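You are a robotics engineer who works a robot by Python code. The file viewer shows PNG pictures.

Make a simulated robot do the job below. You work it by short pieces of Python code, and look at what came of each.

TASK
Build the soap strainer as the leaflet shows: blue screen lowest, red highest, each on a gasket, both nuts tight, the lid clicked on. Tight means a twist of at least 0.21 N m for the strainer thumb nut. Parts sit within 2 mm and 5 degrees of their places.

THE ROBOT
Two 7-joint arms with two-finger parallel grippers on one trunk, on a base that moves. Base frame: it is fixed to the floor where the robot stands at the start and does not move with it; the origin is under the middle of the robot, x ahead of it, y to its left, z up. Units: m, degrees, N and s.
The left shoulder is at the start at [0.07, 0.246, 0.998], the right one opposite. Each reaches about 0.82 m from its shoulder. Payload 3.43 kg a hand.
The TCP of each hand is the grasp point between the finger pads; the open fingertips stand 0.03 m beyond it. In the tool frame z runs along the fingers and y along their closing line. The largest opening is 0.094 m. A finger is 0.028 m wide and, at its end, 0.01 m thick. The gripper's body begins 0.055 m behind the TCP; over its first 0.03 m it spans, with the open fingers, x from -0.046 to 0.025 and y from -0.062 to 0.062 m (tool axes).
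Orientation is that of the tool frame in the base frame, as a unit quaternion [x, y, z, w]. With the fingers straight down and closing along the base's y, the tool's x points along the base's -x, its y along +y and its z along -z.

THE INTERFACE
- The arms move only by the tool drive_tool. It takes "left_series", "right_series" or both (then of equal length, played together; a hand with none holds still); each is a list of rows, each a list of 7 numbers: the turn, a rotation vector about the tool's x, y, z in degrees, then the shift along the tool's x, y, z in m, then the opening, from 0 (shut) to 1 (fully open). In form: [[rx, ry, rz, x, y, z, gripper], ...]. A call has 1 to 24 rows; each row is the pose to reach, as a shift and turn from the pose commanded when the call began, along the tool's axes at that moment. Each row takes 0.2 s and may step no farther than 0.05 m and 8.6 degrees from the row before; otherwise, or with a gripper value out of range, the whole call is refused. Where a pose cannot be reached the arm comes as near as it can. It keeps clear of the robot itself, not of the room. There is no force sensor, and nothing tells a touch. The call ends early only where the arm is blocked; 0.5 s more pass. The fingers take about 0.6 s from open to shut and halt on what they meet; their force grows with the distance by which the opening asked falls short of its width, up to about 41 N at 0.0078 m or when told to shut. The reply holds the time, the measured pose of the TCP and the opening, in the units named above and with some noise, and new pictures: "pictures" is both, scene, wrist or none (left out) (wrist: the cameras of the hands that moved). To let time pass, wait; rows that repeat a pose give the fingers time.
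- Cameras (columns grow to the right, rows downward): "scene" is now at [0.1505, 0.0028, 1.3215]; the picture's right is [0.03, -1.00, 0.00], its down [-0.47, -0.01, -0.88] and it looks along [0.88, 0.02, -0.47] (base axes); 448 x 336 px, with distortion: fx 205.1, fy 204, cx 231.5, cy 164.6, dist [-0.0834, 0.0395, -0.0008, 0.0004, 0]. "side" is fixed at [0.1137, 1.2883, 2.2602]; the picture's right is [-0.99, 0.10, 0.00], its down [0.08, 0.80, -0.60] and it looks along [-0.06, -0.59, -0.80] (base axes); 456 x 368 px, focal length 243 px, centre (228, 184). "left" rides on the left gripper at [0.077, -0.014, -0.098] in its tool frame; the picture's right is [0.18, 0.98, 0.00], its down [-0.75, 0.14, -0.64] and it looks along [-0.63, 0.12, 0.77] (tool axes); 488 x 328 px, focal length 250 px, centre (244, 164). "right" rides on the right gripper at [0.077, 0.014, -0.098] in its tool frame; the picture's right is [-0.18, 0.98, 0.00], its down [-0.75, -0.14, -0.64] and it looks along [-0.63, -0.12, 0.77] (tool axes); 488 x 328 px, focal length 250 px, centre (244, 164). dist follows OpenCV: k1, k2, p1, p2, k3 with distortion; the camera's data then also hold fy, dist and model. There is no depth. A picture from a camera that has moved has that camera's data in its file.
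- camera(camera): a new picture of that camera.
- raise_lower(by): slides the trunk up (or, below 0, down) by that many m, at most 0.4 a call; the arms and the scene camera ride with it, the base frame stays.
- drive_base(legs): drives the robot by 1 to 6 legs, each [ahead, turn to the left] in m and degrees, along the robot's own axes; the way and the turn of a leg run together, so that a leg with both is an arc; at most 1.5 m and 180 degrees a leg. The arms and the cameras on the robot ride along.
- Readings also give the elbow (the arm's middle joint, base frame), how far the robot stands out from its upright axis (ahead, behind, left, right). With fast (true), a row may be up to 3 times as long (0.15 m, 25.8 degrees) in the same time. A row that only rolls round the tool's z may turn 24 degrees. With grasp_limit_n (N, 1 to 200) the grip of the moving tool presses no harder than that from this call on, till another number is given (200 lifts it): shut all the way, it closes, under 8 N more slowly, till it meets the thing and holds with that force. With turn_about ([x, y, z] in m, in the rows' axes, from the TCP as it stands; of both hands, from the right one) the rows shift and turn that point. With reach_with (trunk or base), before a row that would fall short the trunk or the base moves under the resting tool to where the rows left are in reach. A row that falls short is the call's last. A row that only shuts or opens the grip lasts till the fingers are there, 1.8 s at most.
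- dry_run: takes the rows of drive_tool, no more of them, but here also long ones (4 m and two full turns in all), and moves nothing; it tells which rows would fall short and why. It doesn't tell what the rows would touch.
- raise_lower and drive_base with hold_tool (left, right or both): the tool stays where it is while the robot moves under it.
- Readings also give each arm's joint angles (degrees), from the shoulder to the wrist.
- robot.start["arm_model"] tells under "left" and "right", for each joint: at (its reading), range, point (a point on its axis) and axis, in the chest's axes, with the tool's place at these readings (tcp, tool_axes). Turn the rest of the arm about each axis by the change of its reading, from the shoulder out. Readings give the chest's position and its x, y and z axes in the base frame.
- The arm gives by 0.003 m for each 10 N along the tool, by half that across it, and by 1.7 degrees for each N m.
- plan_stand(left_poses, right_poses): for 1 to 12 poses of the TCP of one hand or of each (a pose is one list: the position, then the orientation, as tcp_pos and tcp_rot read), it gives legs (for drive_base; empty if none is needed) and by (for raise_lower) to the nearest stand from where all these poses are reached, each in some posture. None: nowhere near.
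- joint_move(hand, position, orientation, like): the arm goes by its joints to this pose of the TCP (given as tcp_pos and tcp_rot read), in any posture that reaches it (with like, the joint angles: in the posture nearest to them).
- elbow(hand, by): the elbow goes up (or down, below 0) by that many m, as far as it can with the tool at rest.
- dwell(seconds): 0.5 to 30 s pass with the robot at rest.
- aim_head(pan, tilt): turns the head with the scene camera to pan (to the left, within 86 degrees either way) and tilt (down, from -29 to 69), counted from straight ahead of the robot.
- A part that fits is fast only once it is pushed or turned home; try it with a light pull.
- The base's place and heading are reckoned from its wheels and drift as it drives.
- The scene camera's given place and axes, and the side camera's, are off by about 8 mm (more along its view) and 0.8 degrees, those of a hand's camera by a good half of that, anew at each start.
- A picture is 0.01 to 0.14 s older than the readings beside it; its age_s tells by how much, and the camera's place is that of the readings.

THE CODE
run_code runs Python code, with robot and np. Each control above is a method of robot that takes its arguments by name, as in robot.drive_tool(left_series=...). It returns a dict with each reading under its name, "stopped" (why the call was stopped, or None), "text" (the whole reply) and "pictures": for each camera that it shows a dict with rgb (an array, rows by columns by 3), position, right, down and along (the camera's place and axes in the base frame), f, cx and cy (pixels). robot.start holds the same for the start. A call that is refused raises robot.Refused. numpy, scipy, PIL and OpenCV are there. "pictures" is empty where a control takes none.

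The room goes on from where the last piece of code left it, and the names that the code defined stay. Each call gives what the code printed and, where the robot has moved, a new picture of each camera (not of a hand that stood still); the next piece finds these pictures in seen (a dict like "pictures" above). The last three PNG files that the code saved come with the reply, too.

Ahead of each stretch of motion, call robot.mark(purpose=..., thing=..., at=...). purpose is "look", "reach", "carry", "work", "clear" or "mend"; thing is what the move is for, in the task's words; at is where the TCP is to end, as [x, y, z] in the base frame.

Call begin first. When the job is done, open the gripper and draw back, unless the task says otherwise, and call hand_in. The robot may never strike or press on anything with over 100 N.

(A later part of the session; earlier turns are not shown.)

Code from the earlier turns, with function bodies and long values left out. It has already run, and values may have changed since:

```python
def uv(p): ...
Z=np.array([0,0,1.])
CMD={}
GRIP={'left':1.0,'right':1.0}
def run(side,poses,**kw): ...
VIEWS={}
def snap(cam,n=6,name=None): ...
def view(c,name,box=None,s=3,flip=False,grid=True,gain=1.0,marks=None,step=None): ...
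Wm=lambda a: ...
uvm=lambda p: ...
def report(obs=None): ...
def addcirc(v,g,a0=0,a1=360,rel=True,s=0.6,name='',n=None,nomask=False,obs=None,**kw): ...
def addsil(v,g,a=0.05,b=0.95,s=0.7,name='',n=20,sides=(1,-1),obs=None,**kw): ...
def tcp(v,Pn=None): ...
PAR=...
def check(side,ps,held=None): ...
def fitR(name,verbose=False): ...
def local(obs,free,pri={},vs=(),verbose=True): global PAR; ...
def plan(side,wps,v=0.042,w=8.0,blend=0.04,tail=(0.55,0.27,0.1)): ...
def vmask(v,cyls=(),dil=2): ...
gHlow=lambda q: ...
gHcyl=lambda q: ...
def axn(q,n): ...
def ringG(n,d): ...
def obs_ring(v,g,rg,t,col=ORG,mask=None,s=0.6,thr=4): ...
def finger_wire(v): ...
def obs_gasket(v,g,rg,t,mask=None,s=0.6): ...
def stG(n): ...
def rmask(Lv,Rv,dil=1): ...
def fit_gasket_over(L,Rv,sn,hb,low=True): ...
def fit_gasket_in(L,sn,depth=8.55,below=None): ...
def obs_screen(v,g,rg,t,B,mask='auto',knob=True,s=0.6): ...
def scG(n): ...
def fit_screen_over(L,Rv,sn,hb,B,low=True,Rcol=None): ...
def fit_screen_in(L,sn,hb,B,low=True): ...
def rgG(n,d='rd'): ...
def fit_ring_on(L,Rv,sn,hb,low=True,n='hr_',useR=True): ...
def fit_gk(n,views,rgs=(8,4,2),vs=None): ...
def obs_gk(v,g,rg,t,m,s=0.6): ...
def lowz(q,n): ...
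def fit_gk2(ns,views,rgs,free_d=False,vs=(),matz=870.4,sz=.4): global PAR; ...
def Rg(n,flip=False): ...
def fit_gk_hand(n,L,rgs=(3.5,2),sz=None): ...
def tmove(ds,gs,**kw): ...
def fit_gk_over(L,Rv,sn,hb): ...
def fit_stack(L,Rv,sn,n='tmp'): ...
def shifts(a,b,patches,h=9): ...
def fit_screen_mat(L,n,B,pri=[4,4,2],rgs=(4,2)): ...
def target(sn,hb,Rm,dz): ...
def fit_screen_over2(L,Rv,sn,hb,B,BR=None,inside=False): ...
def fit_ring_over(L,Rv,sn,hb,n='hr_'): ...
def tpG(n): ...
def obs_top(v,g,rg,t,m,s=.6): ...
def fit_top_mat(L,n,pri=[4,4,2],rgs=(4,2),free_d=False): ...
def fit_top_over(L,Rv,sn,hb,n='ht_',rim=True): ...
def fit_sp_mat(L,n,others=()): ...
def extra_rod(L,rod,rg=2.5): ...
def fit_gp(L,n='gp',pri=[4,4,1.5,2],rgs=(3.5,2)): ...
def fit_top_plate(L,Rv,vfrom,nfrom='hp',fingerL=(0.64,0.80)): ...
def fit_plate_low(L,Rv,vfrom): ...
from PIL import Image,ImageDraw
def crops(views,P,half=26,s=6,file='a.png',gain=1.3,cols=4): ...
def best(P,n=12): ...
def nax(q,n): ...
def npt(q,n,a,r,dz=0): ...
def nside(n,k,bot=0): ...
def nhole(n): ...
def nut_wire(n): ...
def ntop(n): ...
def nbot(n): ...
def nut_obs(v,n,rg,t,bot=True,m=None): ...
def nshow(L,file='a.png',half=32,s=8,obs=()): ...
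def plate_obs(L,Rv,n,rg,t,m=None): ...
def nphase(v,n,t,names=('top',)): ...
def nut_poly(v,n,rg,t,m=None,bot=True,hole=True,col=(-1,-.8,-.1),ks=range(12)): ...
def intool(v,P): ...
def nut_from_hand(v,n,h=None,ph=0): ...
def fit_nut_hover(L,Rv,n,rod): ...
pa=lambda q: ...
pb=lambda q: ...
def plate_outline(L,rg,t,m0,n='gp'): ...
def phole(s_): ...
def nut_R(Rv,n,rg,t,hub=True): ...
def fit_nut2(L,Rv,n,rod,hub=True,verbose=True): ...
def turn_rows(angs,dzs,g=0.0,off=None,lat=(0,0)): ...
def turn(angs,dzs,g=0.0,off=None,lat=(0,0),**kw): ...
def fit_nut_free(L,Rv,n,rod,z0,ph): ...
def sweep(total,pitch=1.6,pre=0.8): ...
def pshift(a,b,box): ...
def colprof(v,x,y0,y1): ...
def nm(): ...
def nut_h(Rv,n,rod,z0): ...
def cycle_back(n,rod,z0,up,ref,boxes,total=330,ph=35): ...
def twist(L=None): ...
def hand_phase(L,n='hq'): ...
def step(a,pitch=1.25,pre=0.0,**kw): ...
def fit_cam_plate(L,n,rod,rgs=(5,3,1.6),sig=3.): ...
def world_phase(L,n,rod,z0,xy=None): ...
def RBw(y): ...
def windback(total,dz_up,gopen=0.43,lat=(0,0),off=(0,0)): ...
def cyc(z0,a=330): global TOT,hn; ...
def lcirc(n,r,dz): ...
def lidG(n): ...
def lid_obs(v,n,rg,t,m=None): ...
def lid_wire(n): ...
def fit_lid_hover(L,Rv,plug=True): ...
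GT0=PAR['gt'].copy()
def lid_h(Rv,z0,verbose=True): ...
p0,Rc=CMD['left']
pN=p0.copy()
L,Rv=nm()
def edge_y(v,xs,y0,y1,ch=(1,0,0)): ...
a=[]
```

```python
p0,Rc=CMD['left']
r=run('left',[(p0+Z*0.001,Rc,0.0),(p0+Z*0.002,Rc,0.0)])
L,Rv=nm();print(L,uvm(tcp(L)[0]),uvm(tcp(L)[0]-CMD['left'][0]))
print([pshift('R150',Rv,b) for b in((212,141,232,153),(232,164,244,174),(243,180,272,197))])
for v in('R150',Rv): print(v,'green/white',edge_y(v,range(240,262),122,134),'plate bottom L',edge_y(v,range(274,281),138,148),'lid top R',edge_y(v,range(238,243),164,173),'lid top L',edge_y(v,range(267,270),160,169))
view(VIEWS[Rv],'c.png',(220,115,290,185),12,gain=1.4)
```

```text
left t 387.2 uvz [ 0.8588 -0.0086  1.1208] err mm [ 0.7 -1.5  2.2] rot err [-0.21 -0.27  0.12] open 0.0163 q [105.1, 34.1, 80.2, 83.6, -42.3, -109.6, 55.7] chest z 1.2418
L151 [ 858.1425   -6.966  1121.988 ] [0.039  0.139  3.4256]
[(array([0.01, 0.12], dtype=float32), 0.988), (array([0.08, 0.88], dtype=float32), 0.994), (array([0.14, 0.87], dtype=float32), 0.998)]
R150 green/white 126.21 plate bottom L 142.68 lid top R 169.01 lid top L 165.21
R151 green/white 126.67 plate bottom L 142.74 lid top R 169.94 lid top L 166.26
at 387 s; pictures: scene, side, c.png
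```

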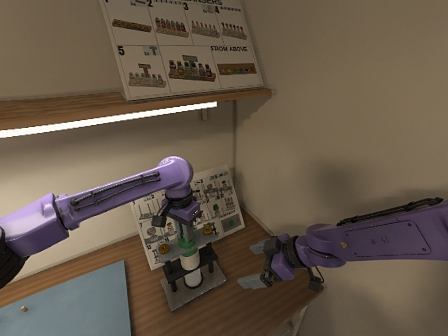

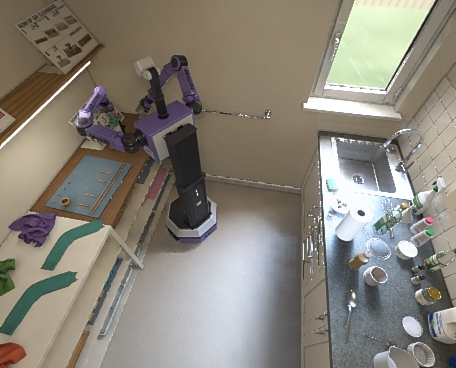

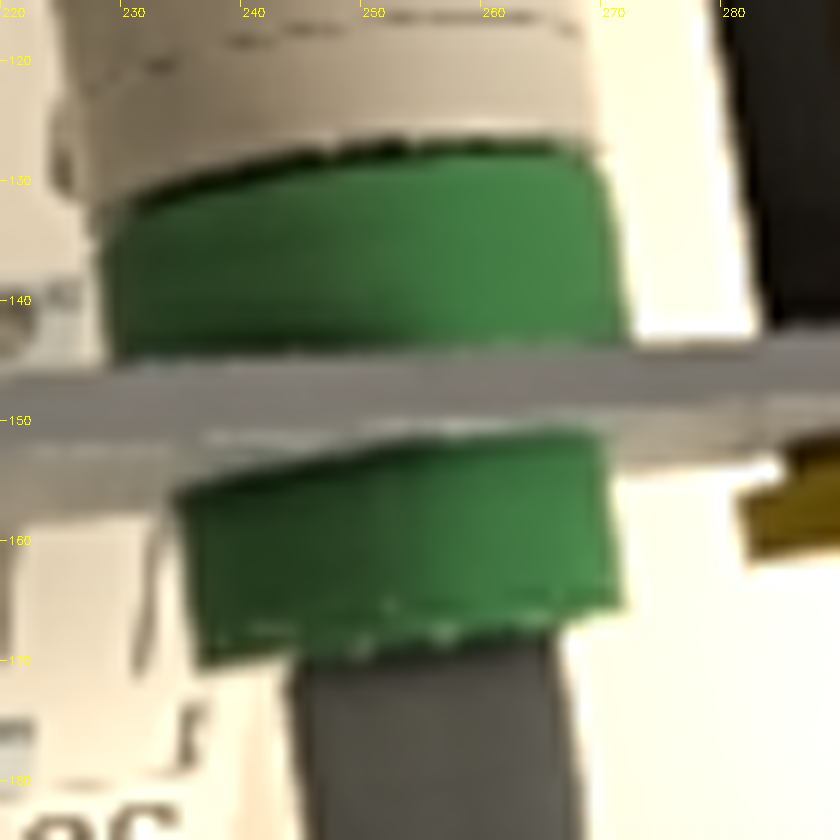

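```python
p0,Rc=CMD['left'];Rp=Rv
r=run('left',[(p0+Z*0.0008,Rc,0.0),(p0+Z*0.0015,Rc,0.0)])
L,Rv=nm();print(L,uvm(tcp(L)[0]),uvm(tcp(L)[0]-CMD['left'][0]))
print([pshift(Rp,Rv,b) for b in((212,141,232,153),(232,164,244,174),(243,180,272,197))])
for v in(Rp,Rv): print(v,'green/white',edge_y(v,range(240,262),122,134),'plate bottom L',edge_y(v,range(274,281),138,148),'lid top R',edge_y(v,range(238,243),164,174),'lid top L',edge_y(v,range(267,270),160,170))
view(VIEWS[Rv],'c.png',(220,115,290,185),12,gain=1.4)
```

```text
left t 387.8 uvz [ 0.8589 -0.0087  1.1208] err mm [ 0.8 -1.6  0.7] rot err [-0.07 -0.09  0.05] open 0.0163 q [105.2, 34.2, 80.1, 83.7, -42.1, -109.6, 55.7] chest z 1.2418
L152 [ 858.642    -7.3359 1121.7337] [ 0.5384 -0.2309  1.6713]
[(array([0.44, 0.16], dtype=float32), 0.963), (array([0.44, 0.3 ], dtype=float32), 0.99), (array([ 0.37, -0.11], dtype=float32), 0.994)]
R151 green/white 126.67 plate bottom L 142.74 lid top R 169.94 lid top L 166.26
R152 green/white 126.93 plate bottom L 143.0 lid top R 170.31 lid top L 166.89
at 388 s; pictures: scene, side, c.png
```

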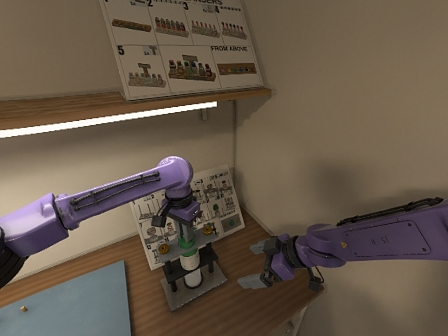

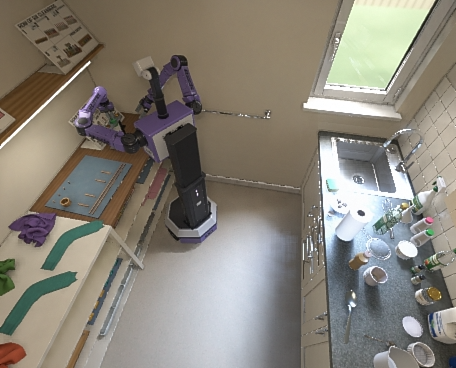

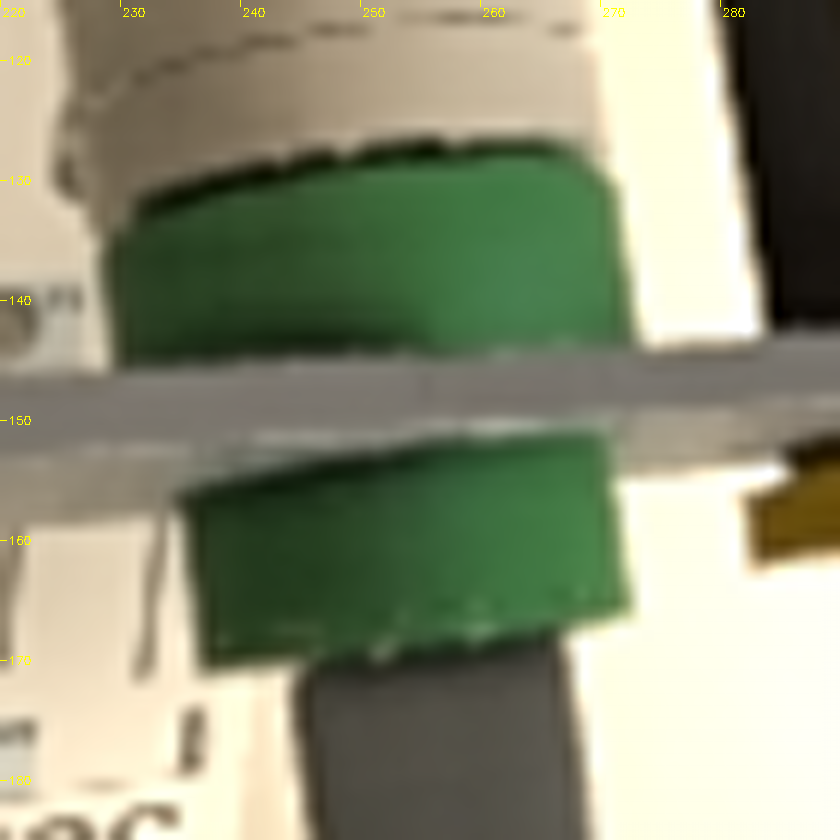

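```python
r=run('left',[(pN+Wm([0.3*f,-0.1*f,d]),Rc,0.0) for f,d in ((.4,3.5),(.8,1.0),(1,-1.0),(1,-2.2))])
Rp=Rv;L,Rv=nm();print(L,uvm(tcp(L)[0]),uvm(tcp(L)[0]-CMD['left'][0]))
for v in('R144','R149',Rv): print(v,'green/white',edge_y(v,range(240,262),122,134),'plate bottom L',edge_y(v,range(274,281),138,148),'lid top R',edge_y(v,range(238,243),164,174),'lid top L',edge_y(v,range(267,270),160,170))
view(VIEWS[Rv],'c.png',(220,115,290,185),12,gain=1.4)
```

```text
left t 388.8 uvz [ 0.8595 -0.0088  1.1185] err mm [ 1.1 -1.6  6.5] rot err [-0.38 -0.29  0.21] open 0.0163 q [105.0, 34.1, 79.9, 83.6, -42.8, -108.9, 55.3] chest z 1.2417
L153 [ 858.59     -7.7418 1119.0791] [ 0.1864 -0.5367  7.1167]
R144 green/white 126.22 plate bottom L 142.8 lid top R 166.25 lid top L 162.02
R149 green/white 125.54 plate bottom L 142.59 lid top R 167.78 lid top L 163.91
R153 green/white 125.88 plate bottom L 142.69 lid top R 168.11 lid top L 164.09
at 389 s; pictures: scene, side, c.png
```

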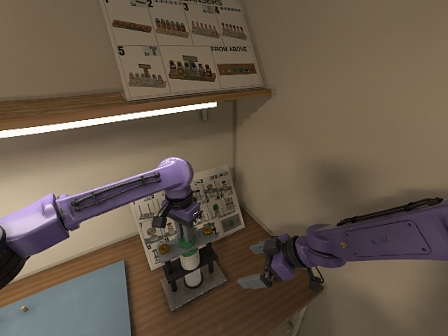

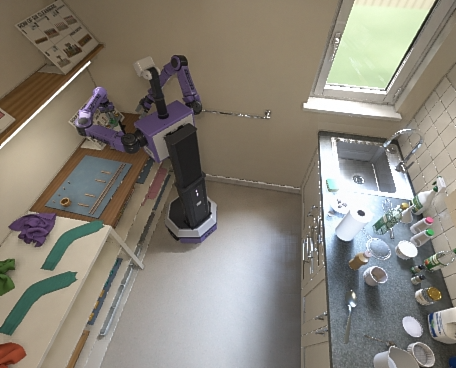

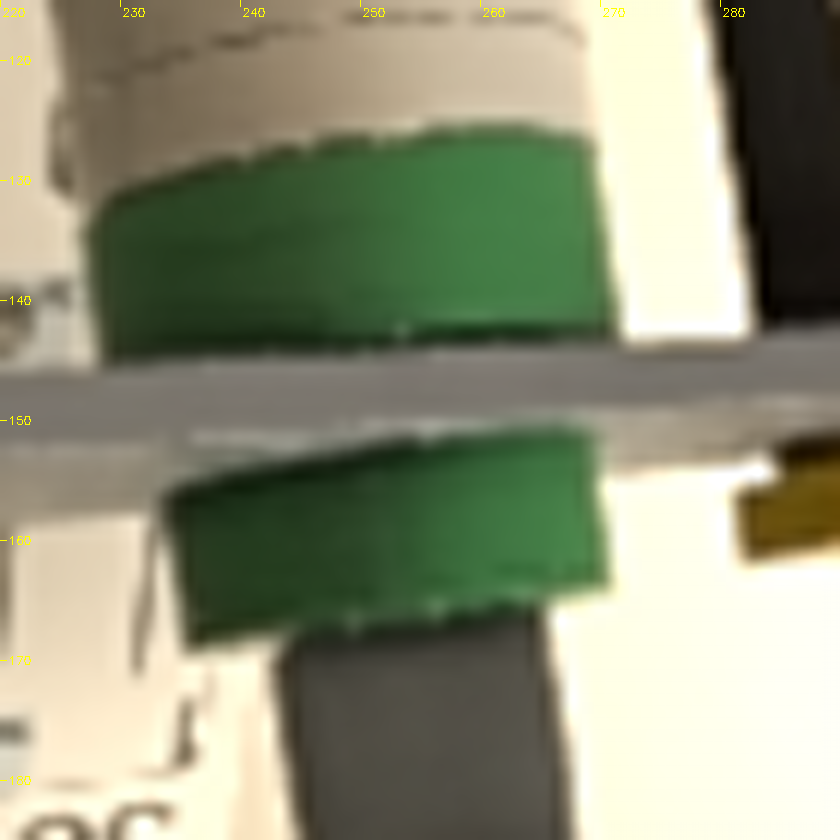

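```python
p0,Rc=CMD['left'];pe=Wm([790,115,1215])
robot.mark(purpose='clear',thing='green lid',at=list(map(float,pe)))
pre=[(p0+Z*0.0015,Rc,0.0),(p0+Z*0.002,Rc,0.30),(p0+Z*0.003,Rc,0.38),(p0+Z*0.012,Rc,0.44)]
sv=CMD['left'];CMD['left']=(pre[-1][0],Rc);GRIP['left']=0.44
ps=pre+plan('left',[(p0+Wm([0,0,50]),Rc,0.65),(pe,Rc,1.0)],blend=[0.025])
CMD['left']=sv;GRIP['left']=0.0
check('left',ps)
r=run('left',ps,grasp_limit_n=200)
L,Rv=nm();snap('scene',10,'Sfin')
for v in('R144','R149',Rv): print(v,'green/white',edge_y(v,range(240,262),122,134),'plate bottom L',edge_y(v,range(274,281),138,148),'lid top R',edge_y(v,range(238,243),164,174),'lid top L',edge_y(v,range(267,270),160,170))
im=Image.fromarray(np.clip(VIEWS[Rv]['rgb']*1.3,0,255).astype(np.uint8)).crop((140,0,340,200)).rotate(180).resize((1000,1000),Image.BICUBIC);im.save('a.png')
view(VIEWS[L],'b.png',(100,0,400,210),3.4,gain=1.4)
view(VIEWS['Sfin'],'c.png',(120,160,280,325),6,gain=1.4)
```

```text
elbow low [ 772.  317. 1301.] elbow end [ 738.  440. 1340.] q end [ 124.   57.   78.  111.  -24. -123.   68.] rods (np.float64(40.9), 1, 'L', 5)
11 rows; every row is in reach
left t 391.5 uvz [0.7891 0.1149 1.2154] err mm [-0.9 -0.1  0.4] rot err [-0.2  -0.43  0.21] open 0.094 q [124.3, 56.6, 78.3, 110.9, -24.0, -123.2, 69.0] chest z 1.2421
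R144 green/white 126.22 plate bottom L 142.8 lid top R 166.25 lid top L 162.02
R149 green/white 125.54 plate bottom L 142.59 lid top R 167.78 lid top L 163.91
R154 green/white 126.03 plate bottom L 142.74 lid top R 167.7 lid top L 164.26
at 392 s; pictures: scene, left, side, a.png, b.png, c.png
```

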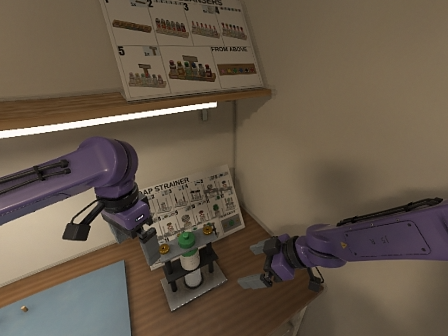

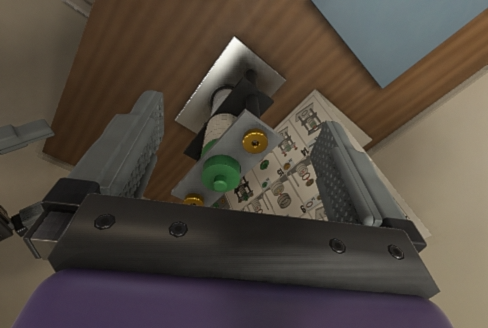

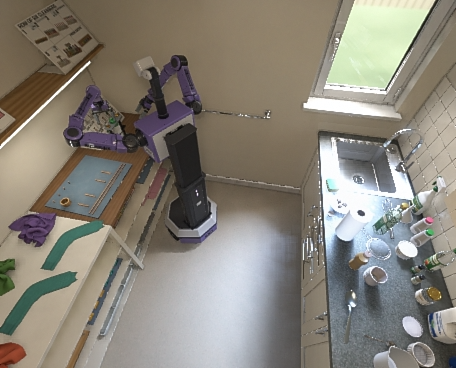

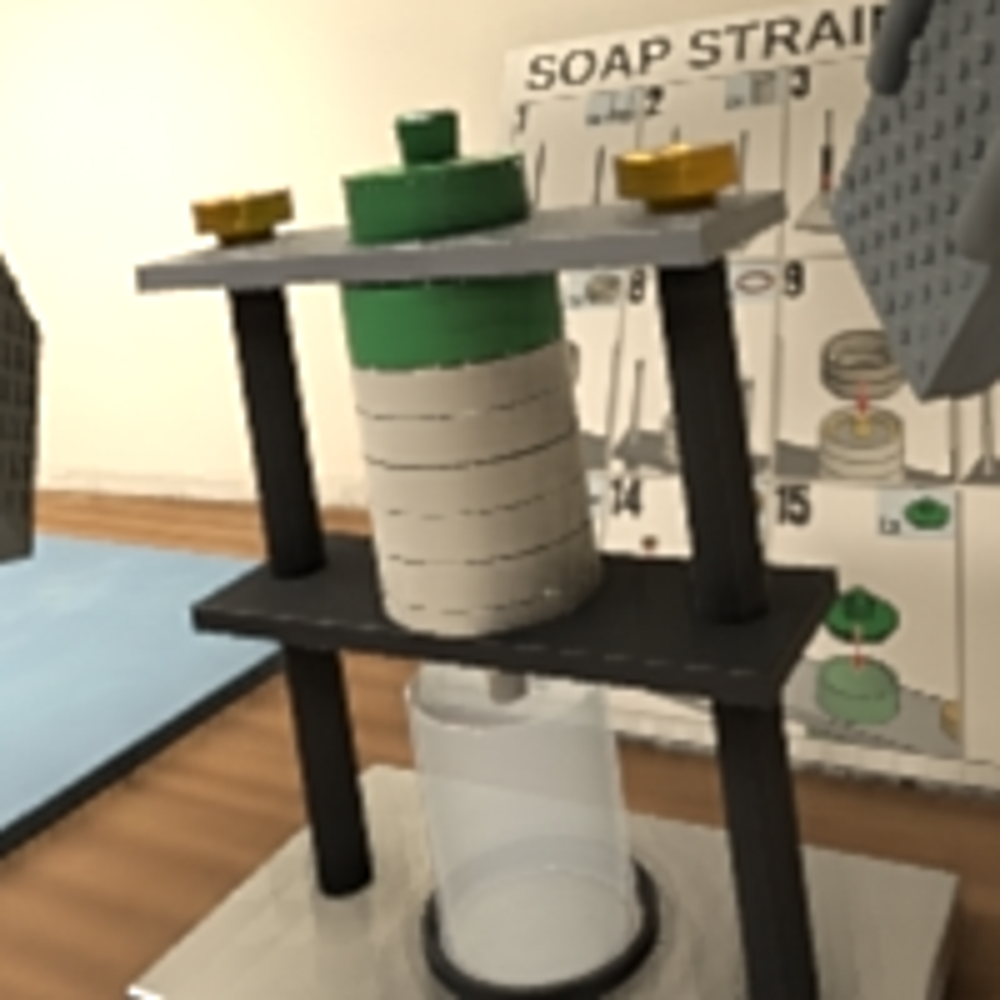

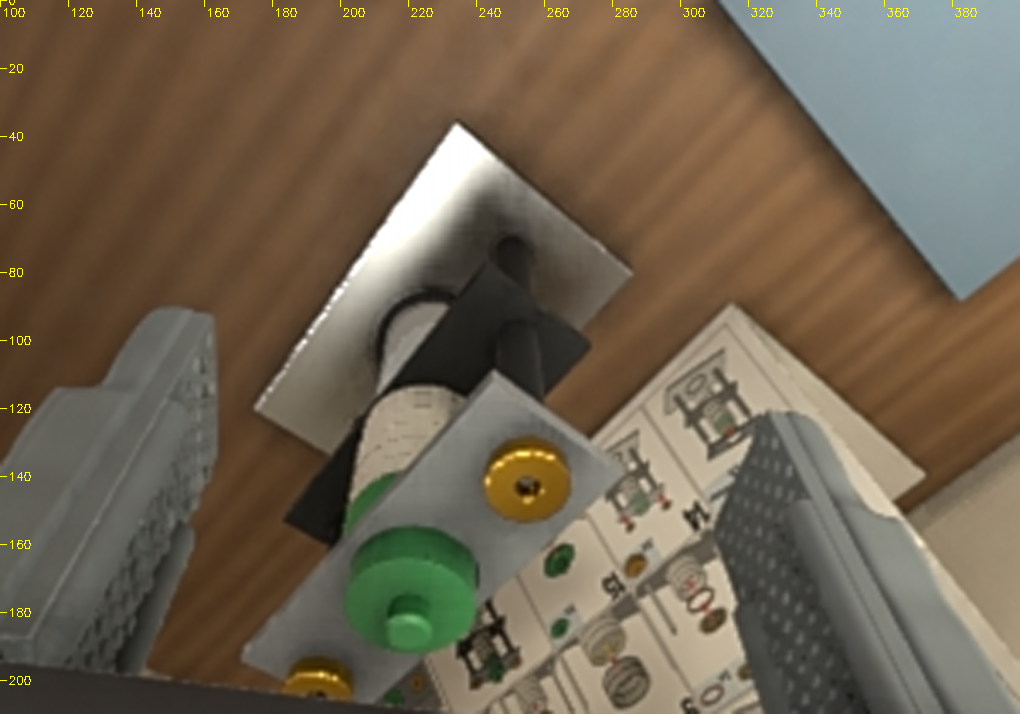

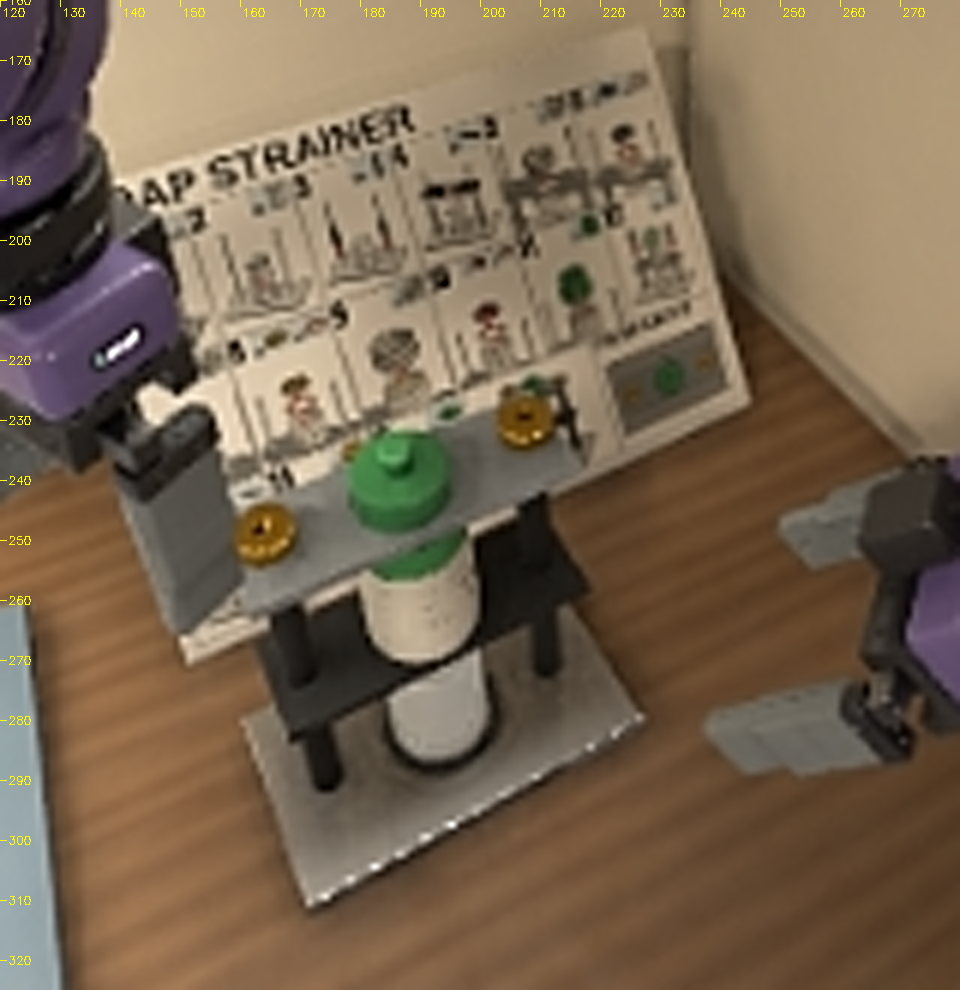

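```python
PAR['hl']=np.r_[860.0,-7.8,1087,0.];n='hl';g=lidG(n);PAR.setdefault('d'+L,np.zeros(6))
for rg in(3,2,1.4):
    t=[];plate_outline(L,rg,t,vmask(L,cyls=[(Wm([860,-8,1069]),Wm([860,-8,1088]),.026)]+[(Wm(PAR[k])-Z*.009,Wm(PAR[k])+Z*.007,.018) for k in('tL','tR')]))
    addcirc(L,g['top'],100,260,rng=rg,mask=vmask(L),obs=t,name='far',n=24,thr=3)
    addsil(Rv,lambda q:(npt(q,n,0,0,-12),npt(q,n,0,0,0),q['nk'][0]/1000),0.3,0.85,rng=min(rg,2),obs=t,name='neck',n=6,s=0.25,mask=None)
    for a_,b_ in((115,150),(210,245)): addcirc(Rv,g['top'],a_,b_,rng=rg,mask=None,obs=t,name='top',n=6,thr=8)
    local(t,['hl'],{'hl':([860,-7.8,1087,0],[3,3,3,1])},vs=[L],verbose=False)
print('lid',PAR['hl'].round(2),'axis',PAR['fix'],'neck top',GT0.round(2));report(t)
for nm_,bx in(('plate',(212,141,232,153)),('nut R',(189,160,219,175)),('nut L',(279,150,305,166)),('stack',(215,70,275,125)),('leaflet',(150,95,185,135))): print(nm_,pshift('R144',Rv,bx))
s=robot.camera(camera='side')['pictures']['side'];Image.fromarray(s['rgb'].astype(np.uint8)).crop((20,90,160,240)).resize((980,1050),Image.BICUBIC).save('a.png')
Image.fromarray(robot.start['pictures']['side']['rgb'].astype(np.uint8)).resize((912,736),Image.BICUBIC).save('b.png');Image.fromarray(s['rgb'].astype(np.uint8)).resize((912,736),Image.BICUBIC).save('c.png')
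```

```text
lid [ 859.46   -7.96 1088.31    0.  ] axis [859.8511  -8.3459 873.188    2.49  ] neck top [ 860.07   -7.38 1084.47]
L154 line e-10 (42, np.float64(-0.02), np.float64(0.46)) | L154 line e10 (22, np.float64(0.08), np.float64(0.2)) | L154 line e0-1 (4, np.float64(0.77), np.float64(0.08)) | L154 line e01 (14, np.float64(-0.18), np.float64(0.28)) | L154 circ far (23, np.float64(-0.03), np.float64(0.32)) | R154 sil neck (6, np.float64(0.09), np.float64(0.19)) | R154 sil neck (6, np.float64(-0.05), np.float64(0.09)) | R154 circ top (2, np.float64(-0.2), np.float64(0.02)) | R154 circ top (5, np.float64(0.12), np.float64(0.15)) | plate (array([-0.05, -0.06], dtype=float32), 0.994)
nut R (array([-0.1 , -0.15], dtype=float32), 0.994)
nut L (array([-0.18, -0.08], dtype=float32), 0.997)
stack (array([-0.04, -0.06], dtype=float32), 0.997)
leaflet (array([-0.05, -0.  ], dtype=float32), 0.984)
at 392 s; pictures: a.png, b.png, c.png
```

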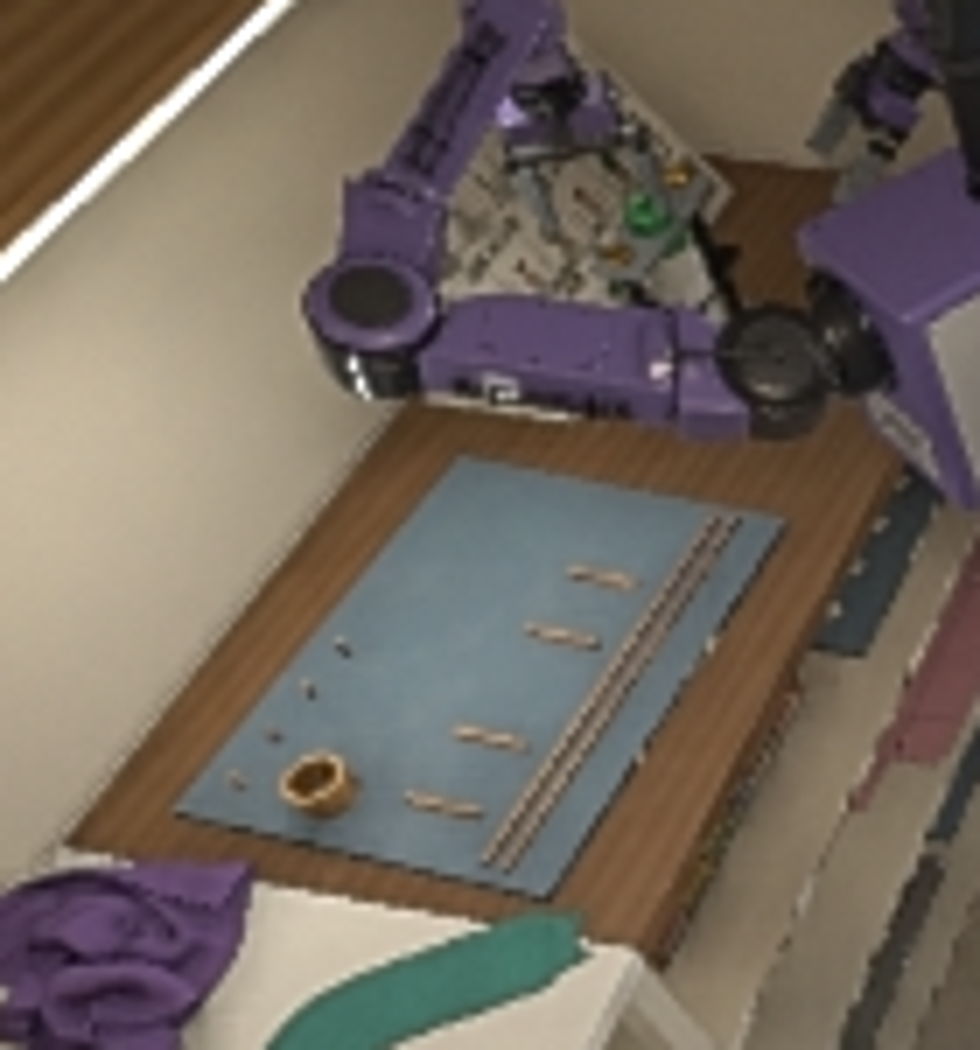

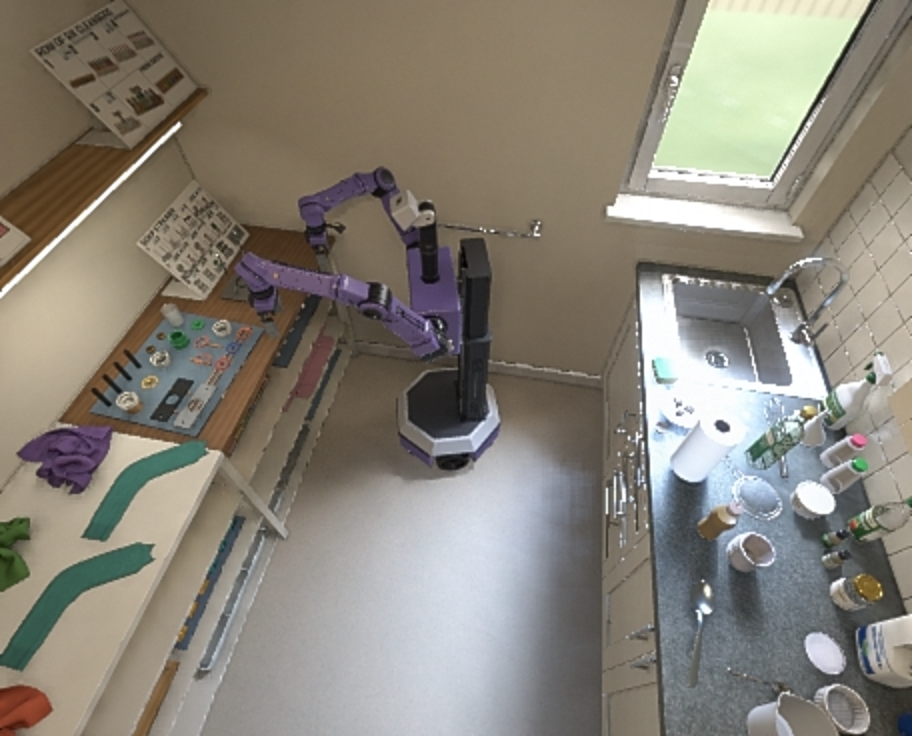

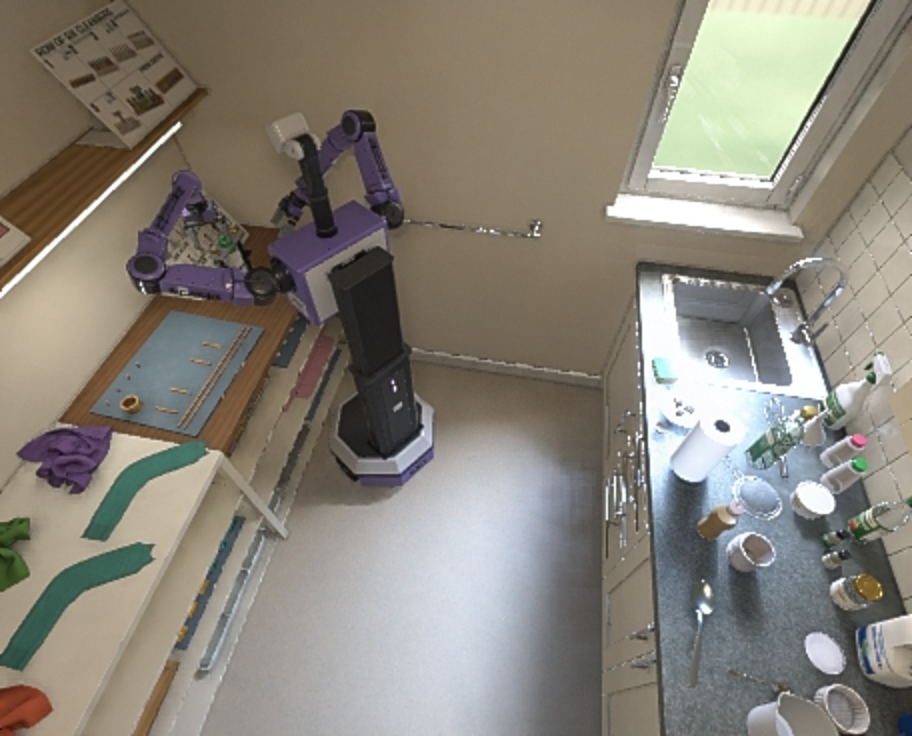

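Request:
hand_in()

```text
Handed in.
```

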